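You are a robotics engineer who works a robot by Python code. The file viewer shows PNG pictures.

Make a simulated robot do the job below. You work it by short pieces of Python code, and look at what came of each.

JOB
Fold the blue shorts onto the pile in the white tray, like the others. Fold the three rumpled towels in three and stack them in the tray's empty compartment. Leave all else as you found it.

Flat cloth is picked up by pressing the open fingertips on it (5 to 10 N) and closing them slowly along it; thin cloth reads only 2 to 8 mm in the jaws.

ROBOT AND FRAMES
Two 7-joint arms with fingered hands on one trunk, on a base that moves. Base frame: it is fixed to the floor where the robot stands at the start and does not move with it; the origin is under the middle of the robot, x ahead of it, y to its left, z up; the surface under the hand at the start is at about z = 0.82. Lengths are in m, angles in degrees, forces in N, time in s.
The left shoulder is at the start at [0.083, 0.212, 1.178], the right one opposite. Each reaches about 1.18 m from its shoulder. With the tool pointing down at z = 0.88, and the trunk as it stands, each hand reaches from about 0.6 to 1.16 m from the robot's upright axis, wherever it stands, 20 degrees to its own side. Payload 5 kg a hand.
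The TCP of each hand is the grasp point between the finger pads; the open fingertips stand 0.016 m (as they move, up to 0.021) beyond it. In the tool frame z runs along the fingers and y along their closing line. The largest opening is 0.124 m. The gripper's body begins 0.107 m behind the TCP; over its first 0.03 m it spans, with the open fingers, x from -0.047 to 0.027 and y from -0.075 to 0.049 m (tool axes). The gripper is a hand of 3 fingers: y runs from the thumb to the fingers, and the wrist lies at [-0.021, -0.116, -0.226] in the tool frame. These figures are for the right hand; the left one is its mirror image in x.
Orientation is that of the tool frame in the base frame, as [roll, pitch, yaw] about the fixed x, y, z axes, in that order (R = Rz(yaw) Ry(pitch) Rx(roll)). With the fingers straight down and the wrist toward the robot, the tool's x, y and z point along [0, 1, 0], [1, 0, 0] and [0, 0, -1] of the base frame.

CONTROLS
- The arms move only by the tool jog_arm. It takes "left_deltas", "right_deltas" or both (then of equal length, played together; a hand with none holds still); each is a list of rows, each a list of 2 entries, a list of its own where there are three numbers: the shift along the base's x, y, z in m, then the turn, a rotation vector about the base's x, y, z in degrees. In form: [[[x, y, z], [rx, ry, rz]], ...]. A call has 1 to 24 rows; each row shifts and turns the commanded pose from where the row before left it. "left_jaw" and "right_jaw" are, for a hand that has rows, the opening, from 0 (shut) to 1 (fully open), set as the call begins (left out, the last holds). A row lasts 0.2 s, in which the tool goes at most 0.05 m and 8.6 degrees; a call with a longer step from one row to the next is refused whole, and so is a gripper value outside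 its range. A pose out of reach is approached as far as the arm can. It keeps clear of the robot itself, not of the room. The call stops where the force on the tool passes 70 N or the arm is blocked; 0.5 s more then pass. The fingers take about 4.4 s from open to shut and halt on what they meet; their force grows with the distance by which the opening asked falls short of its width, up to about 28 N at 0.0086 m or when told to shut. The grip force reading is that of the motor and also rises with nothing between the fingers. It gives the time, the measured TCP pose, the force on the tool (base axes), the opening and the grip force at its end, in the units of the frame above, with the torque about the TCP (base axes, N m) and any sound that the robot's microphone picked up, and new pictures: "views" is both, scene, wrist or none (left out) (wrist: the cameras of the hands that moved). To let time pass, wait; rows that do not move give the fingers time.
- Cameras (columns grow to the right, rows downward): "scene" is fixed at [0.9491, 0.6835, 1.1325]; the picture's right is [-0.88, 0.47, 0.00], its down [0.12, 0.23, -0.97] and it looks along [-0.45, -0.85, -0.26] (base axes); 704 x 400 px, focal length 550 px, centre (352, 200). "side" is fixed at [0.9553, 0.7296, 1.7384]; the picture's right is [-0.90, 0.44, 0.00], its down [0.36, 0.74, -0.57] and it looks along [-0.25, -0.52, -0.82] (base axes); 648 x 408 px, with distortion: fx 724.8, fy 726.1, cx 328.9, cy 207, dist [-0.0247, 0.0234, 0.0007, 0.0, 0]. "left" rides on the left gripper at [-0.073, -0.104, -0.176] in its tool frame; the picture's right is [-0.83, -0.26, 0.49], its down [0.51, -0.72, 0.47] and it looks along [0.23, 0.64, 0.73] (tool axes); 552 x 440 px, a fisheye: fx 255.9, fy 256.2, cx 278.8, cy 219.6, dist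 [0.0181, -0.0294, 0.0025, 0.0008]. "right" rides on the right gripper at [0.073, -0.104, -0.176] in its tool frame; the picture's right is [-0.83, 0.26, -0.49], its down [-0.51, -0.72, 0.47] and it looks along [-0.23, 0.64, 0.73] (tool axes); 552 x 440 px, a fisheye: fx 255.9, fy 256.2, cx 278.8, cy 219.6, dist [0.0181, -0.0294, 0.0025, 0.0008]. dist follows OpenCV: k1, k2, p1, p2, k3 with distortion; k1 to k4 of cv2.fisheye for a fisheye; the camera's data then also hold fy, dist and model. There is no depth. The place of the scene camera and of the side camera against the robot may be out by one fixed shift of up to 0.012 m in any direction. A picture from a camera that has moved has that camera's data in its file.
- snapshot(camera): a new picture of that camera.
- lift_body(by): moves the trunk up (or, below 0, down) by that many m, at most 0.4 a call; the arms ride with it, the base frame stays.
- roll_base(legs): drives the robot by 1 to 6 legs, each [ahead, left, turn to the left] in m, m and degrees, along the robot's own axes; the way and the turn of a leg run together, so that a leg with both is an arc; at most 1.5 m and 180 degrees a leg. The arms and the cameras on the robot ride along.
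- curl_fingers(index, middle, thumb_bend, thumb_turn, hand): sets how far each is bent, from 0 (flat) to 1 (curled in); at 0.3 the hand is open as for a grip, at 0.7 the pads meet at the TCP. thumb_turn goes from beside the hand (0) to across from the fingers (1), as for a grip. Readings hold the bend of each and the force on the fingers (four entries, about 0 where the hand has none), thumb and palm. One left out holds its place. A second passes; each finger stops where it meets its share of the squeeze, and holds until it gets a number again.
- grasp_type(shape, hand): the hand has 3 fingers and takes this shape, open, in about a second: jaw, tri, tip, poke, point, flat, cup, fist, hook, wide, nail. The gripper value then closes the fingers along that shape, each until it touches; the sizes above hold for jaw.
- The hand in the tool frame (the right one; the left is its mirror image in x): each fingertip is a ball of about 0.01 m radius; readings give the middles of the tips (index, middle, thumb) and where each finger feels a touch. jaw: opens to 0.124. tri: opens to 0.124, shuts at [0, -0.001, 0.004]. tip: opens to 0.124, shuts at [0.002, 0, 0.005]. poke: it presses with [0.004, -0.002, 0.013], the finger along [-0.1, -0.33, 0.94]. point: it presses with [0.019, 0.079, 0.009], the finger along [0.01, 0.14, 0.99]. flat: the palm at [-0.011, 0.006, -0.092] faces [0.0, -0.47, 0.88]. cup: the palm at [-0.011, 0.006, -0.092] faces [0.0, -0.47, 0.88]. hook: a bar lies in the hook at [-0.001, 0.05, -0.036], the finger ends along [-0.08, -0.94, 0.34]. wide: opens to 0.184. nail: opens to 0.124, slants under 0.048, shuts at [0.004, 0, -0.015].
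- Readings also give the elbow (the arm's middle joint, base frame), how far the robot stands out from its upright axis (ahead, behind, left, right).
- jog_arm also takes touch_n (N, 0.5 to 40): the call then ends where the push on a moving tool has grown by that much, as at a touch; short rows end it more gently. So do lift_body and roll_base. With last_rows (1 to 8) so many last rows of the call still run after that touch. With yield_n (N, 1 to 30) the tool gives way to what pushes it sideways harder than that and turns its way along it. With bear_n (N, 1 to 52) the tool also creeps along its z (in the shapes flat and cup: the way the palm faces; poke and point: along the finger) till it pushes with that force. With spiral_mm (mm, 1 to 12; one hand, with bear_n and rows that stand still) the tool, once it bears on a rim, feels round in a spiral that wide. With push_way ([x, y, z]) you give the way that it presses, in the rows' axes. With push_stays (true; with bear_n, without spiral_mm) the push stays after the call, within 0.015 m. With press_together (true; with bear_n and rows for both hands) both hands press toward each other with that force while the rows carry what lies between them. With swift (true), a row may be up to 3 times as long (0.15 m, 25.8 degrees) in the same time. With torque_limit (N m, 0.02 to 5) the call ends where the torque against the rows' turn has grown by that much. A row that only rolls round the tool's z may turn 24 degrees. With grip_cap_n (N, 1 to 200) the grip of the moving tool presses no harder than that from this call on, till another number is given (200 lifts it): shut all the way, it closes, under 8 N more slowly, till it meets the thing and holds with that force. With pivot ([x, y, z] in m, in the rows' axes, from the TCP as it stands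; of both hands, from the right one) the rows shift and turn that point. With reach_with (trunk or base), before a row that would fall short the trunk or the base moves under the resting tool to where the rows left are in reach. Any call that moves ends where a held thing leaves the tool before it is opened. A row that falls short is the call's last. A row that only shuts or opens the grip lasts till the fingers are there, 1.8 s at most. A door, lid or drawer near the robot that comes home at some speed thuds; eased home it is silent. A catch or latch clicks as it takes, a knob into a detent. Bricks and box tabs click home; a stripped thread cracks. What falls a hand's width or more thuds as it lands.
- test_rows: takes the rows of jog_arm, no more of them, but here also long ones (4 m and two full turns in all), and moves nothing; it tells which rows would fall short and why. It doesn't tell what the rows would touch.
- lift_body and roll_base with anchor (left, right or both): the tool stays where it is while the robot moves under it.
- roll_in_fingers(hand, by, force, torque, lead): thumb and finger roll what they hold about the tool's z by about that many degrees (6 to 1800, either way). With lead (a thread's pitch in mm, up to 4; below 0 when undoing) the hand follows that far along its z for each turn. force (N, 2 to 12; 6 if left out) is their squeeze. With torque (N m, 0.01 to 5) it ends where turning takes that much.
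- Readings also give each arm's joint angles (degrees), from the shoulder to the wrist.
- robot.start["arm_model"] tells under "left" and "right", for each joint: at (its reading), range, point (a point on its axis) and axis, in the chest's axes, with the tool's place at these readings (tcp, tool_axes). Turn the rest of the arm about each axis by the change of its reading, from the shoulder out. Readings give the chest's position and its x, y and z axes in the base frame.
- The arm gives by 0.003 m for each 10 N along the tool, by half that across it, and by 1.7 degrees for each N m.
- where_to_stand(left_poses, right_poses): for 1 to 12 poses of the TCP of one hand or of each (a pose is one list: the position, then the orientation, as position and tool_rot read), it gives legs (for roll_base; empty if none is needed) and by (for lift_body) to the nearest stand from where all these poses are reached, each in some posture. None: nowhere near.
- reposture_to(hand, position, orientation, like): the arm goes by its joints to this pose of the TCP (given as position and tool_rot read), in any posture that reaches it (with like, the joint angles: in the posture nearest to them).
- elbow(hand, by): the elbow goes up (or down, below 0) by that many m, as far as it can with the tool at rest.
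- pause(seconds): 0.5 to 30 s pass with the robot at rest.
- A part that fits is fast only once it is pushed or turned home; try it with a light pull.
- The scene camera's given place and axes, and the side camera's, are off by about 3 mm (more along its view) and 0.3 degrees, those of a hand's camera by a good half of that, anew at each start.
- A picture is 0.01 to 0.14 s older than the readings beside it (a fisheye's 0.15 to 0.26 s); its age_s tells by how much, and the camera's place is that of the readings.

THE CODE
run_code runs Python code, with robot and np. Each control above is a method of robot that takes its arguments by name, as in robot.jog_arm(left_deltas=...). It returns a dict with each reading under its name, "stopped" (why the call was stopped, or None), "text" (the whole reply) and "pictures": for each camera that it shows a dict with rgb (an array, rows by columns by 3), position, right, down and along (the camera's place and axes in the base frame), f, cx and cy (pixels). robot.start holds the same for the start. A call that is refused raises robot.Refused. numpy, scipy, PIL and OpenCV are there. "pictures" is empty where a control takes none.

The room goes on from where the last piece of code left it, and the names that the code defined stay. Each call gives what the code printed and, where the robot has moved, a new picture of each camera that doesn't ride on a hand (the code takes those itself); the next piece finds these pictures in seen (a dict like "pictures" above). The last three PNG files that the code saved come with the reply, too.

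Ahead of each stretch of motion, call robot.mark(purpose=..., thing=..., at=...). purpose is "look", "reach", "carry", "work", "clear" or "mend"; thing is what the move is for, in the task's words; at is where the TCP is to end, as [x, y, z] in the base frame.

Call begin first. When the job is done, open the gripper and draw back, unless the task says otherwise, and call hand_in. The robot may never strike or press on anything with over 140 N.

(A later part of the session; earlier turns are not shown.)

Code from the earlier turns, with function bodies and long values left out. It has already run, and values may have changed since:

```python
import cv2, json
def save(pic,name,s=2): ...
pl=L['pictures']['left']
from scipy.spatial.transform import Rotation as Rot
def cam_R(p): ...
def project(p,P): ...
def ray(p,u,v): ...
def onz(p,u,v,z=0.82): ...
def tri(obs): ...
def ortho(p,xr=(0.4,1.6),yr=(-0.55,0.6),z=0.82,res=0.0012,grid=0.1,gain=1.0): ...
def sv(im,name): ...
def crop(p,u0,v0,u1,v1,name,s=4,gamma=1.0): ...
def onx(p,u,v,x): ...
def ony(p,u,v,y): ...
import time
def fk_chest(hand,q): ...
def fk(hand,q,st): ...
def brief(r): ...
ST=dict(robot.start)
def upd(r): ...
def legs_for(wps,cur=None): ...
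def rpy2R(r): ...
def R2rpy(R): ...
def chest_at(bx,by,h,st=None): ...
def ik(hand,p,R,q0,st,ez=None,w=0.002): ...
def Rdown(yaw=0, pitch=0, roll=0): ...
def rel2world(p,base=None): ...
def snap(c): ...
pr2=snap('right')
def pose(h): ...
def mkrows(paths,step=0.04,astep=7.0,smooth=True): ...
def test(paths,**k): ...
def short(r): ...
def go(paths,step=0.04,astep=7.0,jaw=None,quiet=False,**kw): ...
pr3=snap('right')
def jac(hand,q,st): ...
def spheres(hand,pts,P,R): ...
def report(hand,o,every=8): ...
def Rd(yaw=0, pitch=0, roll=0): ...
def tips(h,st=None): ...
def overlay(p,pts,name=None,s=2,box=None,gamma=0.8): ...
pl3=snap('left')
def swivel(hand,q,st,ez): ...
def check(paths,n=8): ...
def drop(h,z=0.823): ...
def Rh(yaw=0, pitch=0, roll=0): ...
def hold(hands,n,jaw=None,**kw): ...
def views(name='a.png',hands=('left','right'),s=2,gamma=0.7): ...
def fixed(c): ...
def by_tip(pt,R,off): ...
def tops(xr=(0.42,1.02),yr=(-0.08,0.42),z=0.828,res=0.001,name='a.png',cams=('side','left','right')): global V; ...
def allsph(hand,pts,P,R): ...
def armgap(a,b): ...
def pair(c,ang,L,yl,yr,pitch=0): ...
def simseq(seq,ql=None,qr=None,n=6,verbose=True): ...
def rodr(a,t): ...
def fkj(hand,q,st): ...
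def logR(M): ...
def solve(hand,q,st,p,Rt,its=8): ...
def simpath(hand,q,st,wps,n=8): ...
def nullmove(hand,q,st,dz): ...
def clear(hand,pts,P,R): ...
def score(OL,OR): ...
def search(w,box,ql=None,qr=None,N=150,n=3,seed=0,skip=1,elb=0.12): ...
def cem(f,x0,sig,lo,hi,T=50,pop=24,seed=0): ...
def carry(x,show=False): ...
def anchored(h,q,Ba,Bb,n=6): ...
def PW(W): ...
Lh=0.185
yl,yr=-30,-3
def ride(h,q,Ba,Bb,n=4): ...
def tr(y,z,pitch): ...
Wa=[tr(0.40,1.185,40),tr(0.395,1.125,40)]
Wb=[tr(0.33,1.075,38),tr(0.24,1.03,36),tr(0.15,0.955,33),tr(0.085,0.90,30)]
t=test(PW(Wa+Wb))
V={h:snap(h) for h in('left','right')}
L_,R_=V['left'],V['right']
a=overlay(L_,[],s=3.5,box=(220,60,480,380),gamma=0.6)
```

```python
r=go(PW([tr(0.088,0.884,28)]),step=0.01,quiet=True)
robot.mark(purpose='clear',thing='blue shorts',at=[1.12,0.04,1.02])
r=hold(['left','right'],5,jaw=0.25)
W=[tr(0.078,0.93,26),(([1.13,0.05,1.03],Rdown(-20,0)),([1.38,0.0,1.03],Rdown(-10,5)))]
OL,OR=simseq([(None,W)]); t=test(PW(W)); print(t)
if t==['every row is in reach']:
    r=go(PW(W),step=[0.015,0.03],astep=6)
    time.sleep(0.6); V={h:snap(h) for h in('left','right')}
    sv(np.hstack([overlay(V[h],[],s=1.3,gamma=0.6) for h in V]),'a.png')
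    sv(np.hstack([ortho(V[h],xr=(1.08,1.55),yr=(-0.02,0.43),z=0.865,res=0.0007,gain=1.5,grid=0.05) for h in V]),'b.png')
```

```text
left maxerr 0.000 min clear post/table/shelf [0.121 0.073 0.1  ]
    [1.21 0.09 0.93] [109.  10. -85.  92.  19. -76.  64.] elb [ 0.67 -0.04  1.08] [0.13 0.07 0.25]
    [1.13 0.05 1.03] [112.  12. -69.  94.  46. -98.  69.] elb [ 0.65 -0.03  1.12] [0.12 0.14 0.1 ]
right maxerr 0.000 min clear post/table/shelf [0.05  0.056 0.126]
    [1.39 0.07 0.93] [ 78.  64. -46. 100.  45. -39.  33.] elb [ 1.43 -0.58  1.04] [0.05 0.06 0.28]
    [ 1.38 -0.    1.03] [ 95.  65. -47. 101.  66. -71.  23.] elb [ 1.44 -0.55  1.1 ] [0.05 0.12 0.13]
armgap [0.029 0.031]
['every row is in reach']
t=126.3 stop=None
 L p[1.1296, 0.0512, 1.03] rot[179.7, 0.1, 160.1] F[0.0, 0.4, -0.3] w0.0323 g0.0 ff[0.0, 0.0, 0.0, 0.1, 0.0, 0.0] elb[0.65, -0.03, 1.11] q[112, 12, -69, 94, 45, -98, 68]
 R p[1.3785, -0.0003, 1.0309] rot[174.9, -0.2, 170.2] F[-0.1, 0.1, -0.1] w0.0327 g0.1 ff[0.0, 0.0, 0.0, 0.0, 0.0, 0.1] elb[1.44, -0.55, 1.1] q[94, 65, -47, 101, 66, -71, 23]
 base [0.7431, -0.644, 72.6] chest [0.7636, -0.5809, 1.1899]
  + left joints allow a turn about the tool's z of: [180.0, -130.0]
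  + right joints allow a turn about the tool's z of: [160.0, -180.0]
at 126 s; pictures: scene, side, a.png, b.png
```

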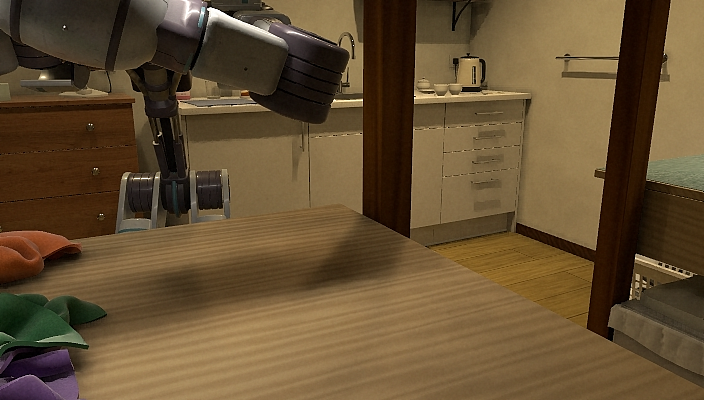

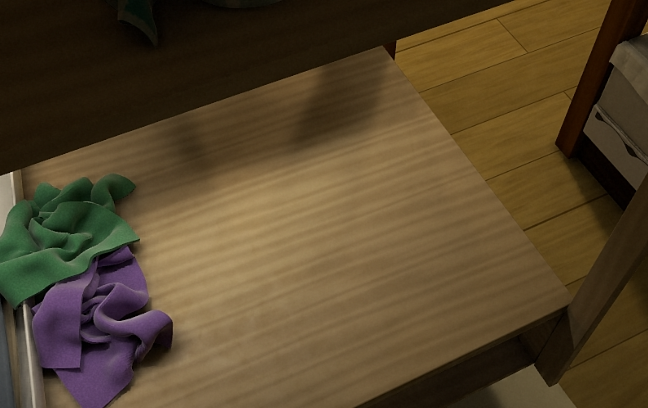

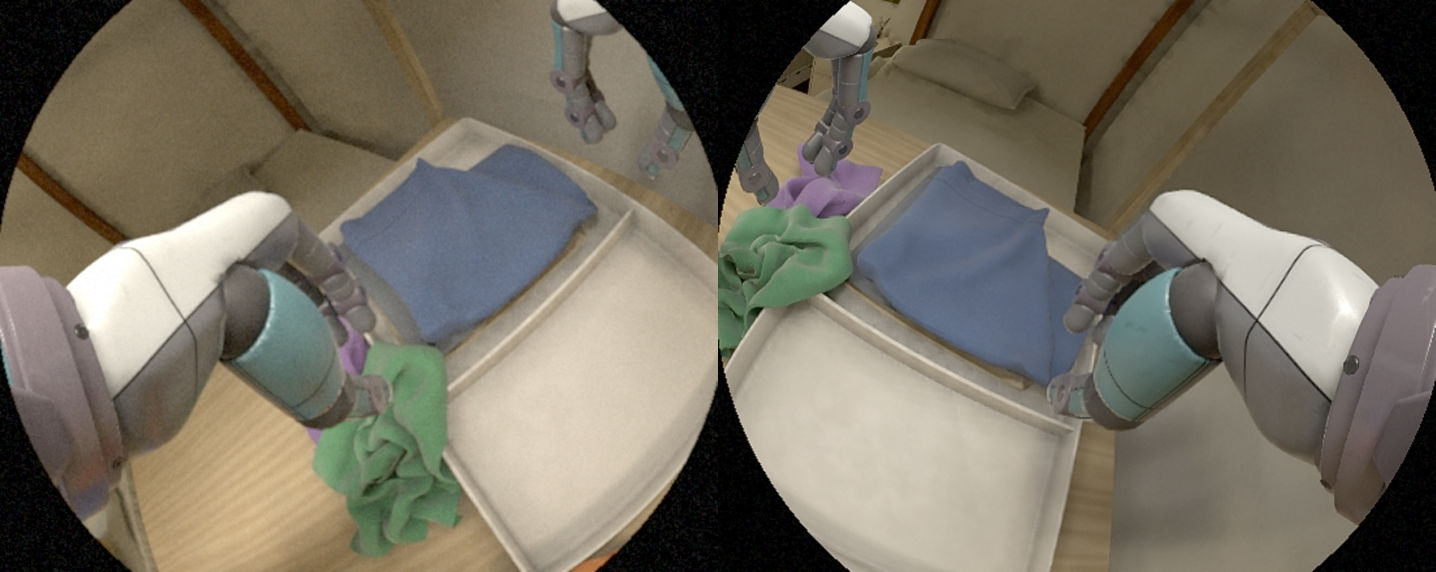

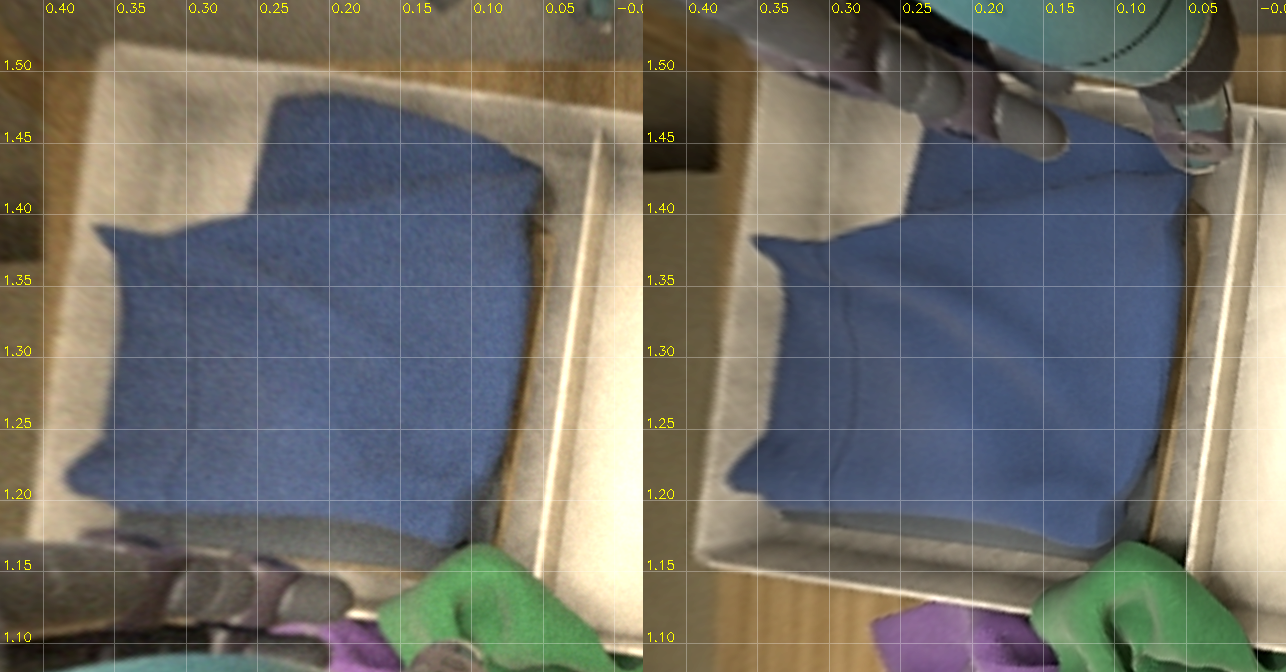

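```python
L_,R_=V['left'],V['right']
def t2(a,b): return tri([(L_,a[0]/1.3,a[1]/1.3),(R_,(b[0]-718)/1.3,b[1]/1.3)])
print('waist outer',t2((418,157),(1048,208)),'waist inner',t2((341,228),(962,162)),'notch',t2((468,170),(1052,258)),'fold L',t2((428,342),(857,260)))
PS={'shorts_L':L_,'shorts_R':R_}
a=overlay(R_,[],s=4,box=(80,100,320,320),gamma=0.7); sv(a,'a.png')
sd=fixed('side'); a=overlay(sd,[],s=4.5,box=(0,160,200,408),gamma=0.6); sv(a,'b.png')
a=overlay(pr2,[],s=5,box=(40,180,240,360),gamma=0.8); sv(a,'c.png')
```

```text
waist outer (array([1.3807, 0.3419, 0.8783]), array([0.0035, 0.0035])) waist inner (array([1.2107, 0.4031, 0.8417]), array([0.0016, 0.0016])) notch (array([1.4171, 0.2738, 0.8419]), array([0.0029, 0.0029])) fold L (array([1.168 , 0.1126, 0.8608]), array([0.001, 0.001]))
at 126 s; pictures: a.png, b.png, c.png
```

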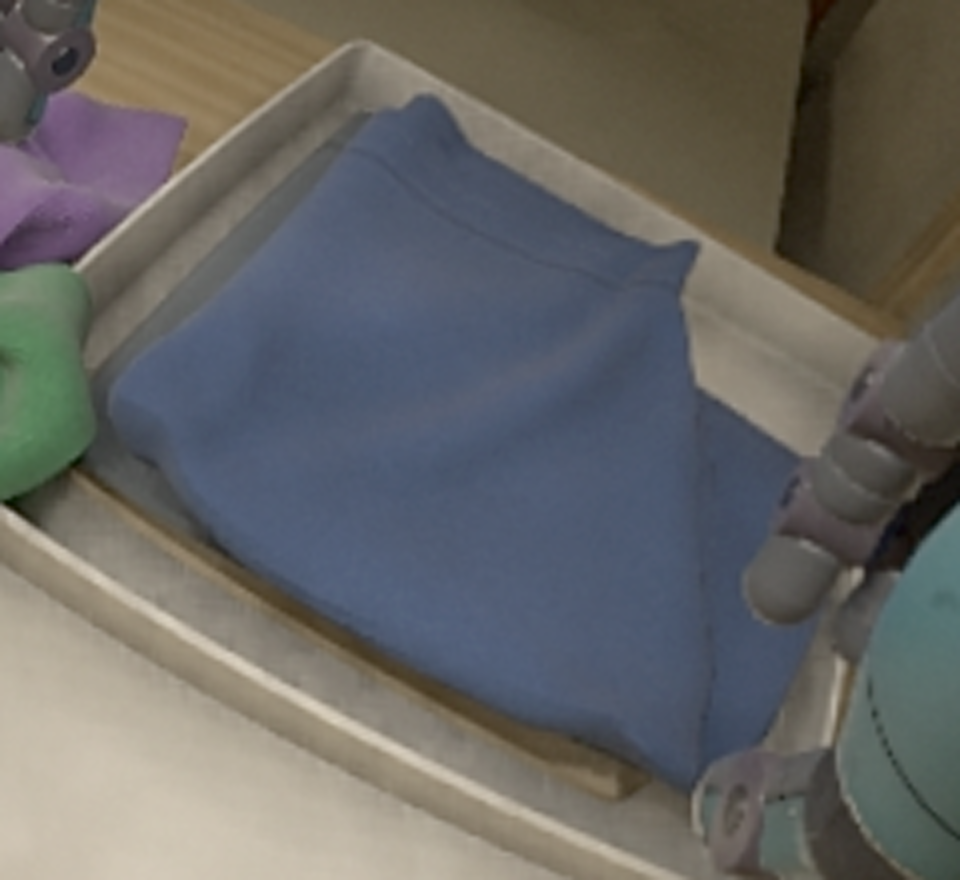

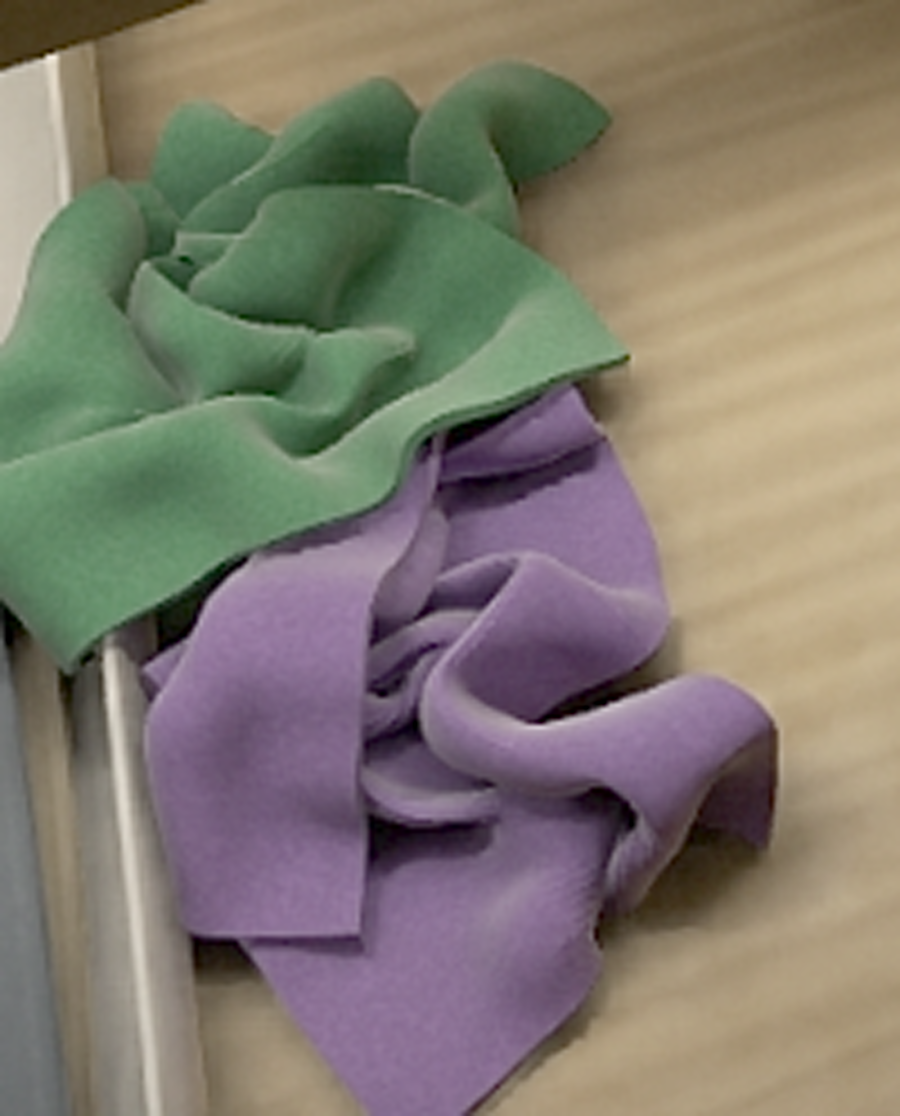

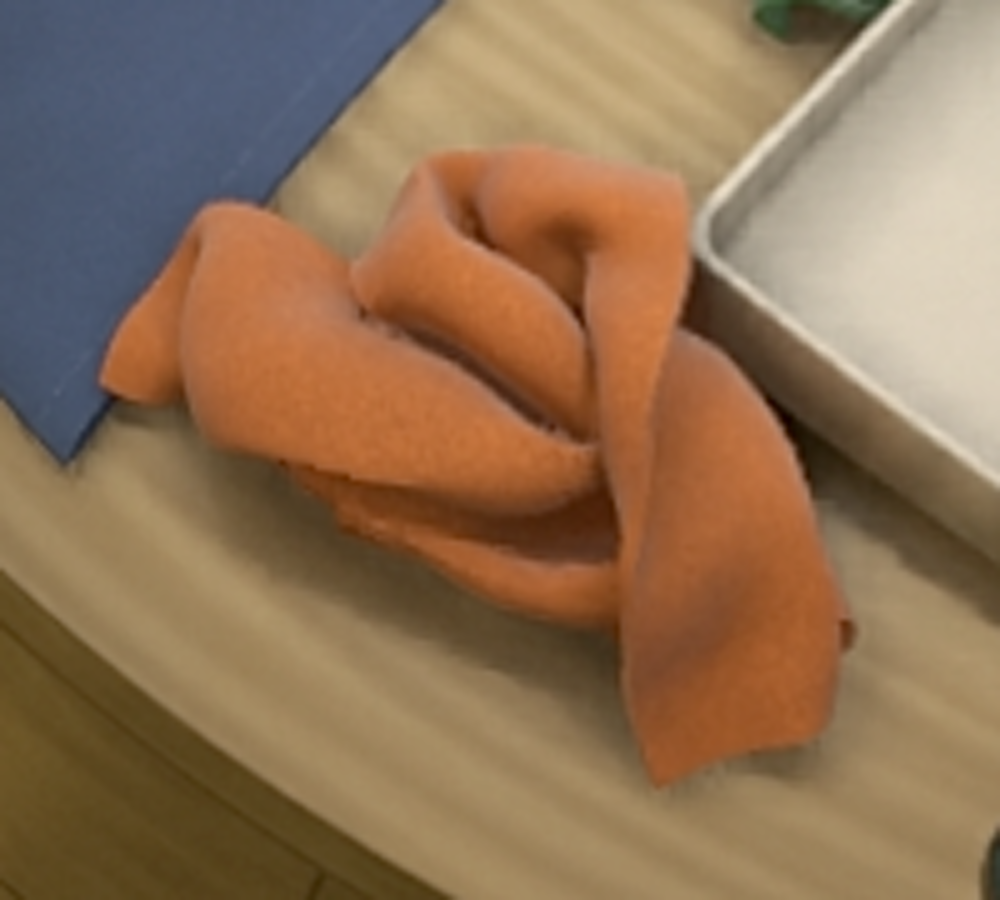

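```python
def zoom(p,P,half=0.14,size=700,gamma=0.7,up=(0,1,0),grid=False):
    """virtual pinhole view from camera p centred on point P"""
    o=np.array(p['position']); d=np.array(P,float)-o; D=np.linalg.norm(d); d/=D
    rt=np.cross(d,[0,0,1.0]) if abs(d[2])<0.95 else np.cross(d,up); rt/=np.linalg.norm(rt); dn=np.cross(d,rt)
    f=size/2/(half/D); u,v=np.meshgrid(np.arange(size),np.arange(size))
    X=o+d+((u-size/2)/f)[...,None]*rt+((v-size/2)/f)[...,None]*dn
    uv=project(p,X).astype(np.float32); im=cv2.remap(p['rgb'],uv[...,0],uv[...,1],cv2.INTER_CUBIC)
    im=((im/255.)**gamma*255).astype(np.uint8)
    return {'rgb':im,'position':o,'right':rt,'down':dn,'along':d,'f':f,'cx':size/2,'cy':size/2}
ZV={}
def zooms(cams,P,half=0.15,size=560,name='a.png',gamma=0.7,pts=None):
    global ZV; ZV=[zoom(c,P,half,size,gamma) for c in cams]
    ims=[]
    for z in ZV:
        im=z['rgb'].copy()
        for k in range(0,size,100):
            cv2.line(im,(k,0),(k,6),(255,255,0),1); cv2.line(im,(0,k),(6,k),(255,255,0),1)
        for i,Q in enumerate(pts if pts is not None else []):
            u,v=project(z,np.array([Q]))[0]; cv2.drawMarker(im,(int(u),int(v)),(255,0,0),0,9,1); cv2.putText(im,str(i),(int(u)+5,int(v)-5),0,0.45,(255,255,0),1)
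        ims.append(im)
    sv(np.hstack(ims),name); return ZV
sc=fixed('scene')
ZA=zooms([sd,L_,pr2],[1.05,0.05,0.86],0.16,520,'a.png')
ZB=zooms([sc,pl3,pr3],[1.05,0.05,0.86],0.16,520,'b.png')
```

```text
at 126 s; pictures: a.png, b.png
```

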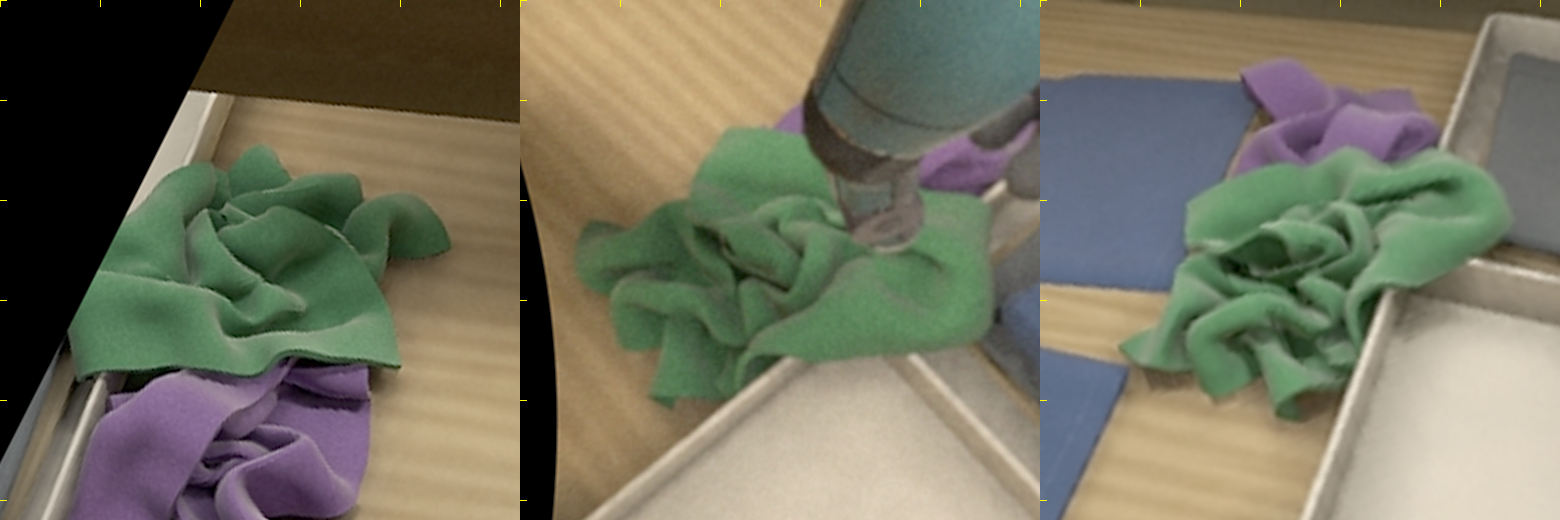

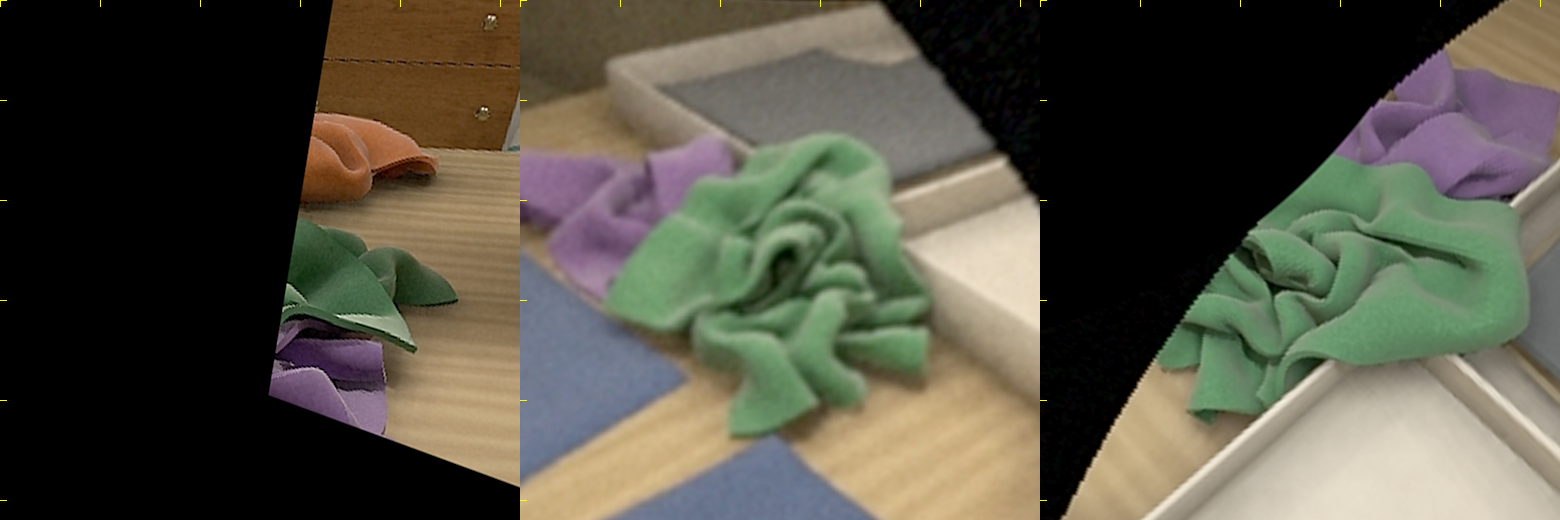

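```python
G1=tri([(ZA[0],400,367),(ZB[0],416,351),(ZB[1],605-520,313)]); G2=tri([(ZA[0],78,377),(ZB[2],1517-1040,205),(ZA[1],988-520,197)]); G3=tri([(ZA[0],450,253),(ZB[0],457,299)])
print(G1,G2,G3)
print('mid edge',tri([(ZA[0],275,360),(ZB[2],1420-1040,166)]),tri([(ZA[0],340,358),(ZB[0],330,322)]))
# purple corners
ZP=zooms([sd,sc,pl3],[1.05,0.22,0.85],0.15,520,'a.png')
ZP2=zooms([pl,pr3,R_],[1.05,0.22,0.85],0.15,520,'b.png')
```

```text
(array([0.9551, 0.1041, 0.8357]), array([0.0034, 0.0045, 0.0016])) (array([1.1316, 0.1612, 0.8773]), array([0.0087, 0.003 , 0.0105])) (array([ 0.9304, -0.0061,  0.8169]), array([0.0031, 0.0031]))
mid edge (array([1.0495, 0.1424, 0.8766]), array([0.0209, 0.0209])) (array([0.9972, 0.1105, 0.8504]), array([0.0035, 0.0035]))
at 126 s; pictures: a.png, b.png
```

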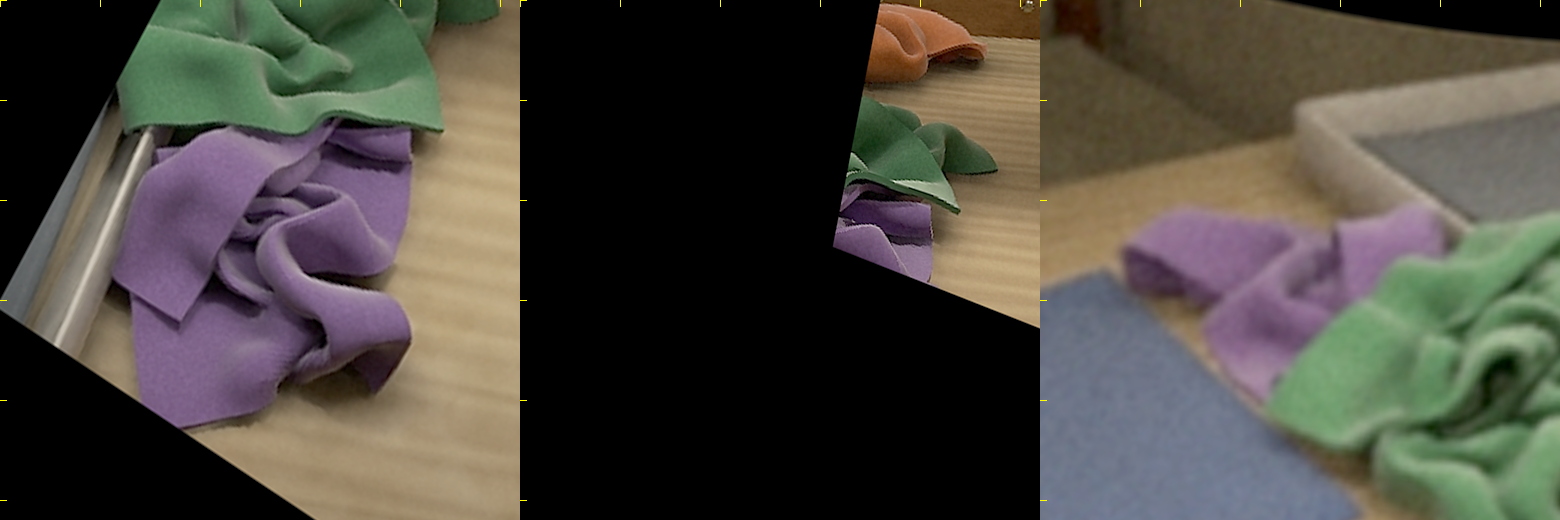

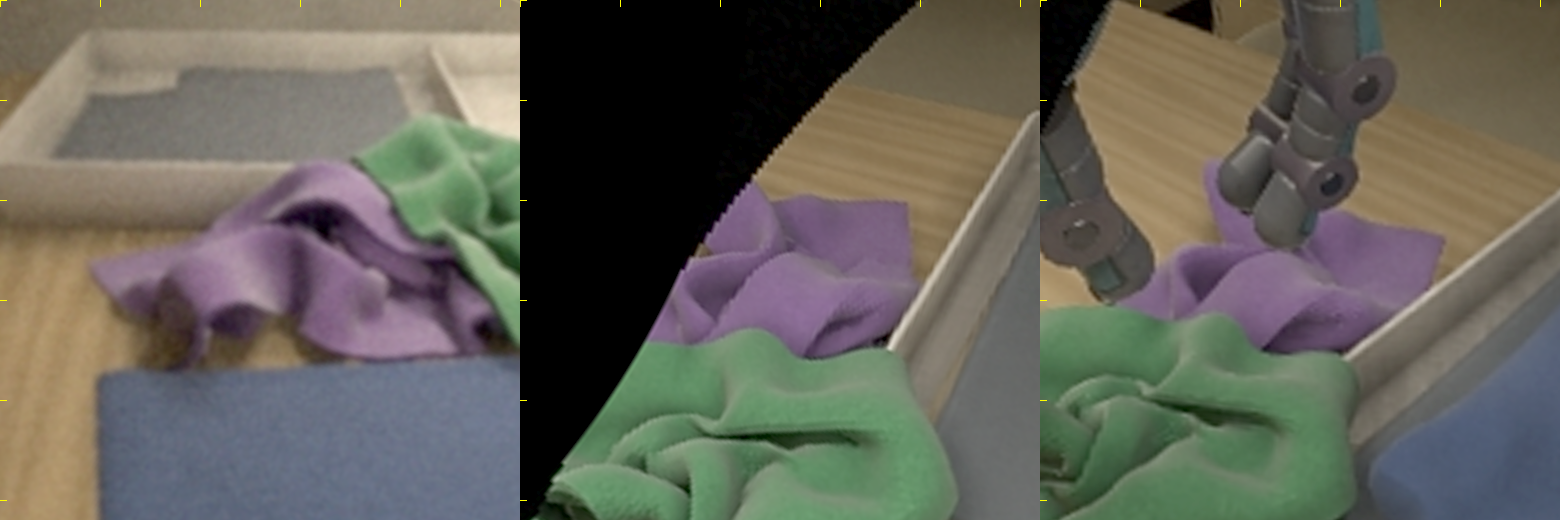

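```python
def drive(B,anchor=None,minc=0.03,quiet=False):
    B0=ST['robot x, y, heading']; ok=True
    for h in('left','right'):
        o=anchored(h,ST[h+'_joint angles'],B0,B,8) if anchor in(h,'both') else ride(h,ST[h+'_joint angles'],B0,B,8)
        c=np.array([clear(h,x[2],x[3],x[4]) for x in o]).min(0); e=max(x[1] for x in o)
        if not quiet: print(h,'clear',c.round(3),'err',round(e,4),'end',o[-1][3].round(2))
        ok&=c.min()>minc and e<0.003
    if not ok: print('NOT DRIVEN'); return None
    r=upd(robot.roll_base(legs=legs_for([B]),**({'anchor':anchor} if anchor else {})))
    if r['stopped']: print(r['stopped'])
    time.sleep(0.5); return r
def safe(P,n=6,minc=0.015,mingap=0.008,verbose=True):
    """simulate P from now; True if clear"""
    hs=list(P); nW=len(P[hs[0]]); O={}
    for h in('left','right'):
        p,R=pose(h); ww=[]
        for a,b in P.get(h,[(None,None)]*nW):
            p=np.array(a,float) if a is not None else p; R=b if b is not None else R; ww.append((p,R))
        O[h]=simpath(h,ST[h+'_joint angles'],ST,ww,n)
    g=np.array([armgap(a,b) for a,b in zip(O['left'],O['right'])]); ok=g.min()>mingap; msg='gap %.3f'%g.min()
    for h in hs:
        c=np.array([clear(h,x[2],x[3],x[4]) for x in O[h]]).min(0); e=max(x[1] for x in O[h]); ok&=c.min()>minc and e<0.003
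        msg+=' | %s clr %s err %.3f elbz %.2f'%(h,c.round(3),e,O[h][-1][2][3,2])
    t=test(P); ok&=t==['every row is in reach']
    if verbose or not ok: print('OK ' if ok else 'BAD',msg,'' if t==['every row is in reach'] else t)
    if not ok:
        for h in hs: report(h,O[h],n)
        print(g.reshape(-1,n).min(1).round(3))
    return ok
robot.mark(purpose='reach',thing='green towel',at=[0.90,-0.07,0.95])
r=drive((0.92,-0.86,90))
if r:
    P={'left':[([0.90,-0.07,0.96],Rdown(-25))],'right':[([1.16,-0.13,0.98],Rdown(25))]}
    if safe(P):
        r=go(P,jaw={'left':0.3,'right':0.3}); time.sleep(0.5)
        V={h:snap(h) for h in('left','right')}; sd=fixed('side')
        ZA=zooms([V['left'],V['right'],sd],[1.02,0.0,0.84],0.13,520,'a.png')
```

```text
left clear [0.128 0.212 0.101] err 0 end [ 1.08 -0.08  1.03]
right clear [0.02  0.218 0.128] err 0 end [ 1.33 -0.06  1.03]
NOT DRIVEN
at 126 s; pictures: none, as the robot has not moved
```

```python
def pre_ride(pose_,B):
    B0=ST['robot x, y, heading']; Rz=Rot.from_euler('z',B0[2]-B[2],degrees=True).as_matrix()
    return (Rz@(np.array(pose_[0],float)-[B[0],B[1],0])+[B0[0],B0[1],0],Rz@pose_[1])
Bt=(0.92,-0.86,90)
P={'left':[pre_ride(([0.90,-0.07,0.97],Rdown(-25)),Bt)],'right':[pre_ride(([1.16,-0.13,0.99],Rdown(25)),Bt)]}
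print(P['left'][0][0],P['right'][0][0])
if safe(P):
    r=go(P,jaw={'left':0.3,'right':0.3},quiet=True)
    r=drive(Bt)
    if r:
        short(r)
        V={h:snap(h) for h in('left','right')}; sd=fixed('side')
        ZA=zooms([V['left'],V['right'],sd],[1.02,0.0,0.84],0.13,520,'a.png')
```

```text
[0.9603 0.1158 0.97  ] [ 1.1904 -0.0192  0.99  ]
BAD gap 0.073 | left clr [0.003 0.171 0.11 ] err 0.000 elbz 1.07 | right clr [0.068 0.185 0.131] err 0.000 elbz 1.07 
left maxerr 0.000 min clear post/table/shelf [0.003 0.171 0.11 ]
    [0.96 0.12 0.97] [104.  35. -65. 104.  56. -78.  39.] elb [ 0.45 -0.05  1.07] [0.   0.17 0.11]
right maxerr 0.000 min clear post/table/shelf [0.068 0.185 0.131]
    [ 1.19 -0.02  0.99] [ 94.  58. -51. 114.  68. -76.  24.] elb [ 1.42 -0.5   1.07] [0.07 0.19 0.13]
[0.073]
at 126 s; pictures: scene, side
```

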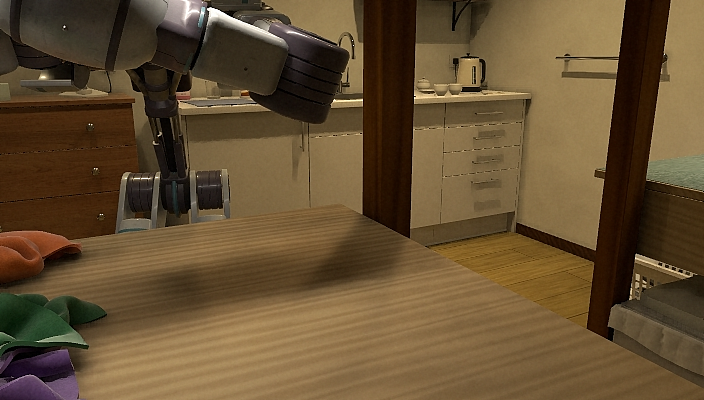

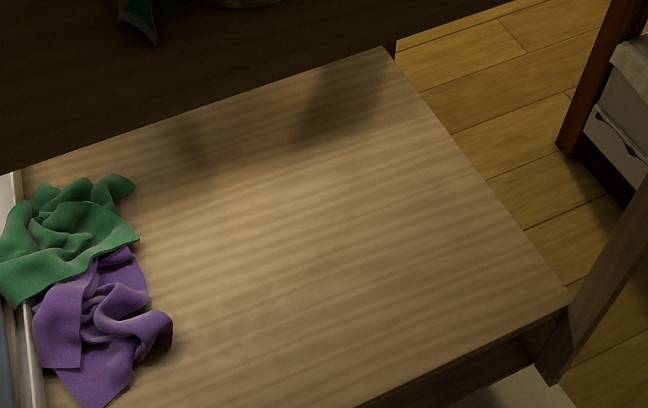

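```python
def drive(Bs,anchor=None,minc=0.03,quiet=False):
    Bs=[Bs] if np.ndim(Bs)==1 else Bs; ok=True
    for h in('left','right'):
        B0=ST['robot x, y, heading']; o=[]; q=ST[h+'_joint angles']
        for B in Bs:
            o+=anchored(h,q,B0,B,8) if anchor in(h,'both') else ride(h,q,B0,B,8); q=o[-1][0]; B0=B
        c=np.array([clear(h,x[2],x[3],x[4]) for x in o]).min(0); e=max(x[1] for x in o)
        if not quiet: print(h,'clear',c.round(3),'err',round(e,4),'end',o[-1][3].round(2))
        ok&=c.min()>minc and e<0.003
    if not ok: print('NOT DRIVEN'); return None
    r=upd(robot.roll_base(legs=legs_for(Bs),**({'anchor':anchor} if anchor else {})))
    if r['stopped']: print(r['stopped'])
    time.sleep(0.5); return r
r=drive([(0.80,-0.78,81),Bt])
if r:
    P={'left':[([0.90,-0.07,0.96],Rdown(-25))],'right':[([1.16,-0.13,0.98],Rdown(25))]}
    if safe(P):
        r=go(P,jaw={'left':0.3,'right':0.3}); time.sleep(0.5)
        V={h:snap(h) for h in('left','right')}; sd=fixed('side')
        ZA=zooms([V['left'],V['right'],sd],[1.02,0.0,0.84],0.13,520,'a.png')
```

```text
left clear [0.114 0.212 0.1  ] err 0 end [ 1.08 -0.08  1.03]
right clear [0.02  0.219 0.129] err 0 end [ 1.33 -0.06  1.03]
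NOT DRIVEN
at 126 s; pictures: none, as the robot has not moved
```

```python
Bt=(0.885,-0.86,91)
r=drive(Bt)
if r:
    P={'left':[([0.90,-0.07,0.96],Rdown(-25))],'right':[([1.16,-0.13,0.98],Rdown(25))]}
    if safe(P):
        r=go(P,jaw={'left':0.3,'right':0.3}); time.sleep(0.5)
        V={h:snap(h) for h in('left','right')}; sd=fixed('side')
        ZA=zooms([V['left'],V['right'],sd],[1.02,0.0,0.84],0.13,520,'a.png')
```

```text
left clear [0.104 0.212 0.1  ] err 0 end [ 1.03 -0.08  1.03]
right clear [0.047 0.218 0.127] err 0 end [ 1.28 -0.05  1.03]
OK  gap 0.072 | left clr [0.025 0.167 0.155] err 0.000 elbz 1.07 | right clr [0.071 0.196 0.158] err 0.000 elbz 1.08 
t=130.8 stop=None
 L p[0.9002, -0.0696, 0.9601] rot[-179.9, 0.2, 154.9] F[0.0, 0.1, 0.2] w0.0369 g0.0 ff[0.0, 0.0, 0.1, 0.1, 0.0, 0.1] elb[0.46, -0.37, 1.07] q[104, 30, -66, 102, 54, -78, 40]
 R p[1.1587, -0.1297, 0.9796] rot[179.9, -0.1, -155.0] F[0.1, 0.1, 0.1] w0.0372 g0.0 ff[0.1, 0.0, 0.1, 0.0, 0.0, 0.1] elb[1.5, -0.55, 1.08] q[91, 63, -50, 113, 70, -72, 21]
 base [0.8887, -0.8631, 90.8] chest [0.8855, -0.7972, 1.1899]
  + left joints allow a turn about the tool's z of: [190.0, -140.0]
  + right joints allow a turn about the tool's z of: [160.0, -190.0]
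at 131 s; pictures: scene, side, a.png
```

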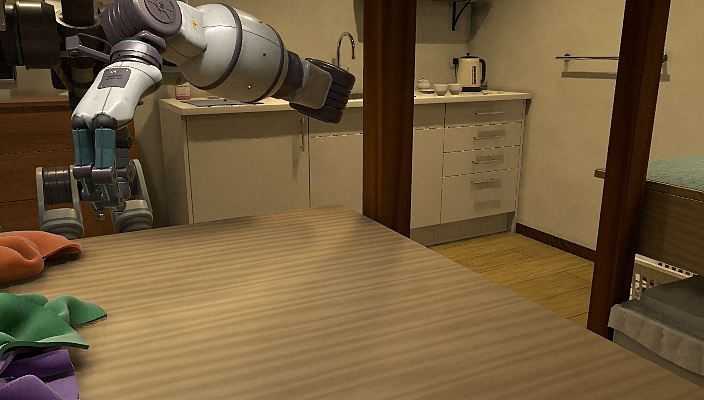

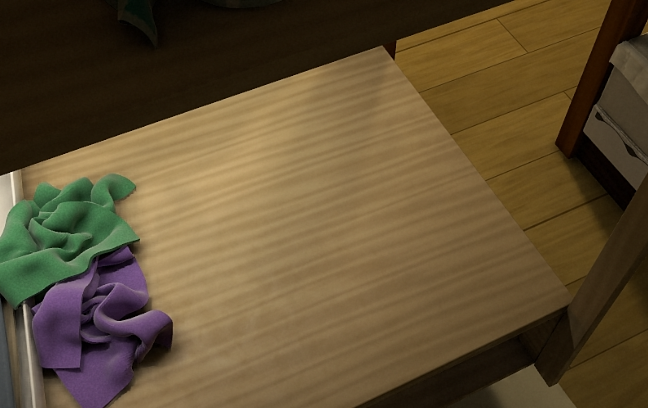

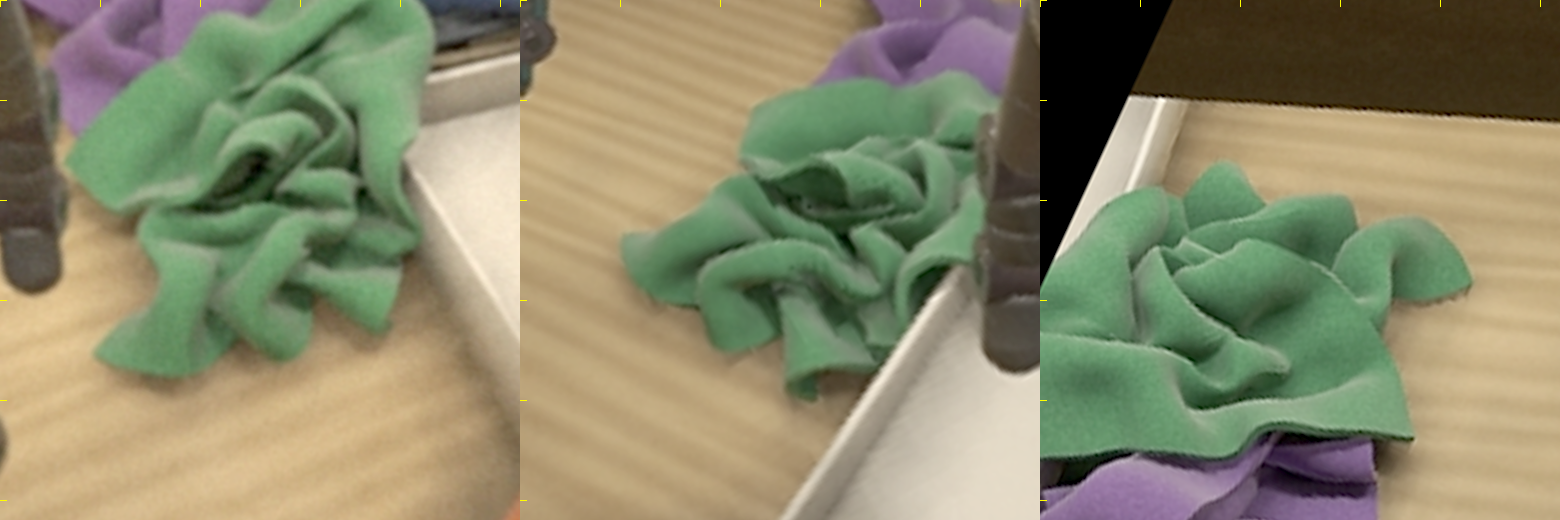

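```python
print('G3',tri([(ZA[0],93,355),(ZA[1],622-520,237),(ZA[2],1472-1040,287)]),tri([(ZA[0],93,355),(ZA[1],622-520,237)]))
print('lobe1 front',tri([(ZA[0],185,375),(ZA[1],650-520,297)]))
print('lobe3 tip',tri([(ZA[0],383,335),(ZA[1],810-520,402)]), 'lobe3 right',tri([(ZA[0],402,268),(ZA[1],872-520,368)]))
print('G1',tri([(ZA[0],66,165),(ZA[2],1413-1040,440)]))
sv(np.hstack([ortho(V['left'],xr=(0.88,1.15),yr=(-0.12,0.15),z=0.83,res=0.0005,gain=1.4,grid=0.025),ortho(sd,xr=(0.88,1.15),yr=(-0.12,0.15),z=0.83,res=0.0005,gain=1.4,grid=0.025)]),'a.png')
```

```text
G3 (array([ 0.9299, -0.0047,  0.8226]), array([0.0027, 0.0023, 0.0033])) (array([ 0.9277, -0.0036,  0.821 ]), array([0.0017, 0.0017]))
lobe1 front (array([ 0.9631, -0.0335,  0.8207]), array([0.0016, 0.0016]))
lobe3 tip (array([ 1.0614, -0.0549,  0.8163]), array([0.0006, 0.0006])) lobe3 right (array([ 1.0837, -0.0344,  0.8326]), array([0.0017, 0.0017]))
G1 (array([0.9559, 0.1057, 0.8409]), array([0.0018, 0.0018]))
at 131 s; pictures: a.png
```

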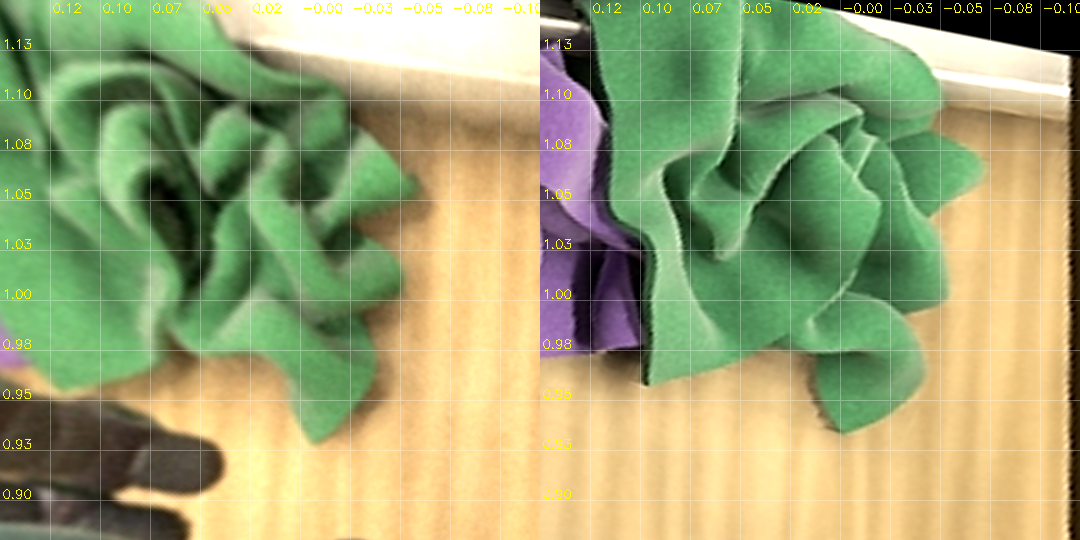

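```python
ZC={'left':0.8405,'right':0.8345}
def pinch(targets,w_jaw=None,F=7,pre=0.006,step=0.015,zs=None):
    """targets {hand:(xy,yaw)}; hands must be above. descend, bear, shut"""
    P={h:[([t[0][0],t[0][1],(zs or ZC)[h]+pre],Rh(t[1],1.8))] for h,t in targets.items()}
    go(P,step=step,quiet=True); hs=list(targets)
    r=hold(hs,5,bear_n=F)
    for k in range(3):
        if all(r[h+'_contact_force'][2]>F*0.6 for h in hs): break
        r=hold(hs,3,bear_n=F)
    print('pressed',[(h,r[h+'_position'],r[h+'_contact_force']) for h in hs])
    r=hold(hs,4,jaw=0,bear_n=F)
    if any(r[h+'_grasp_force']<20 for h in hs): r=hold(hs,3,jaw=0,bear_n=F)
    print('shut',[(h,r[h+'_position'],r[h+'_contact_force'],r[h+'_gripper_width'],r[h+'_grasp_force']) for h in hs]); return r
q=nullmove('left',ST['left_joint angles'],ST,-0.12)
o=simpath('left',q,ST,[([0.955,-0.011,0.89],Rdown(-85)),([0.955,-0.011,0.84],Rdown(-85)),([0.93,-0.03,0.87],Rdown(-75)),([0.70,-0.10,0.88],Rdown(-40))],6); report('left',o,6)
q=nullmove('left',ST['left_joint angles'],ST,-0.17)
o=simpath('left',q,ST,[([0.955,-0.011,0.89],Rdown(-85)),([0.955,-0.011,0.84],Rdown(-85)),([0.93,-0.03,0.87],Rdown(-75)),([0.70,-0.10,0.88],Rdown(-40))],6); report('left',o,6)
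```

```text
left maxerr 0.000 min clear post/table/shelf [0.002 0.046 0.194]
    [ 0.95 -0.01  0.89] [ 94.  11. -46.  68.  74. -84. -44.] elb [ 0.6  -0.35  0.98] [0.08 0.05 0.19]
    [ 0.95 -0.01  0.84] [ 91.  11. -47.  67.  73. -81. -47.] elb [ 0.6  -0.36  0.96] [0.12 0.06 0.25]
    [ 0.93 -0.03  0.87] [ 89.  16. -45.  78.  70. -81. -32.] elb [ 0.56 -0.38  0.95] [0.09 0.05 0.26]
    [ 0.7  -0.1   0.88] [ 75.  40. -34. 105.  60. -79.  -0.] elb [ 0.37 -0.51  0.93] [0.   0.05 0.26]
left maxerr 0.000 min clear post/table/shelf [0.031 0.009 0.194]
    [ 0.95 -0.01  0.89] [ 90.   6. -35.  68.  65. -91. -46.] elb [ 0.64 -0.36  0.95] [0.14 0.01 0.19]
    [ 0.95 -0.01  0.84] [ 87.   6. -36.  67.  64. -88. -49.] elb [ 0.64 -0.37  0.93] [0.15 0.03 0.25]
    [ 0.93 -0.03  0.87] [ 84.  10. -34.  78.  60. -88. -36.] elb [ 0.61 -0.39  0.92] [0.14 0.02 0.26]
    [ 0.7  -0.1   0.88] [ 68.  30. -20. 105.  52. -90.  -7.] elb [ 0.44 -0.51  0.86] [0.03 0.01 0.26]
at 131 s; pictures: none, as the robot has not moved
```

```python
robot.mark(purpose='reach',thing='green towel',at=[0.955,-0.011,0.84])
r=upd(robot.elbow(hand='left',by=-0.12))
P={'left':[([0.945,-0.02,0.90],Rdown(-75)),([0.955,-0.011,0.87],Rdown(-85))]}
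if safe(P):
    go(P,jaw={'left':0.26},step=0.025,quiet=True)
    r=pinch({'left':((0.955,-0.011),-85)})
    a=overlay(snap('left'),[],s=2.5,box=(180,160,440,400),gamma=0.7)
    P={'left':[([0.935,-0.02,0.872],Rdown(-78)),([0.76,-0.08,0.885],Rdown(-25))]}
    robot.mark(purpose='work',thing='green towel',at=[0.76,-0.08,0.885])
    if safe(P):
        r=go(P,step=0.022,astep=6); time.sleep(0.5)
        V={h:snap(h) for h in('left','right')}; sd=fixed('side')
        sv(np.hstack([a,overlay(V['left'],[],s=2.5,box=(180,160,440,400),gamma=0.7)]),'b.png')
        ZA=zooms([V['left'],V['right'],sd],[0.95,0.0,0.84],0.2,520,'a.png')
```

```text
OK  gap 0.150 | left clr [0.073 0.059 0.194] err 0.000 elbz 0.98 
pressed [('left', [0.9552, -0.0113, 0.8437], [-0.8, 1.3, 5.8])]
shut [('left', [0.9557, -0.0117, 0.8426], [-0.5, -0.1, 6.9], 0.0, 27.6)]
OK  gap 0.160 | left clr [0.052 0.049 0.254] err 0.000 elbz 0.92 
t=142.1 stop=None
 L p[0.7602, -0.0798, 0.8813] rot[179.7, 0.2, 155.4] F[-0.3, -0.2, 0.1] w0.0000 g2.9 ff[0.0, 0.0, 0.0, 0.0, 0.0, 0.1] elb[0.42, -0.47, 0.92] q[78, 34, -39, 106, 45, -83, 20]
 R p[1.1585, -0.1299, 0.9799] rot[179.8, -0.1, -155.0] F[-0.2, 0.2, 0.0] w0.0372 g0.1 ff[0.1, 0.0, 0.0, 0.0, 0.0, 0.0] elb[1.5, -0.55, 1.08] q[92, 63, -50, 113, 70, -72, 21]
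 base [0.8887, -0.8632, 90.8] chest [0.8851, -0.7974, 1.1896]
  + left joints allow a turn about the tool's z of: [190.0, -60.0]
at 142 s; pictures: scene, side, b.png, a.png
```

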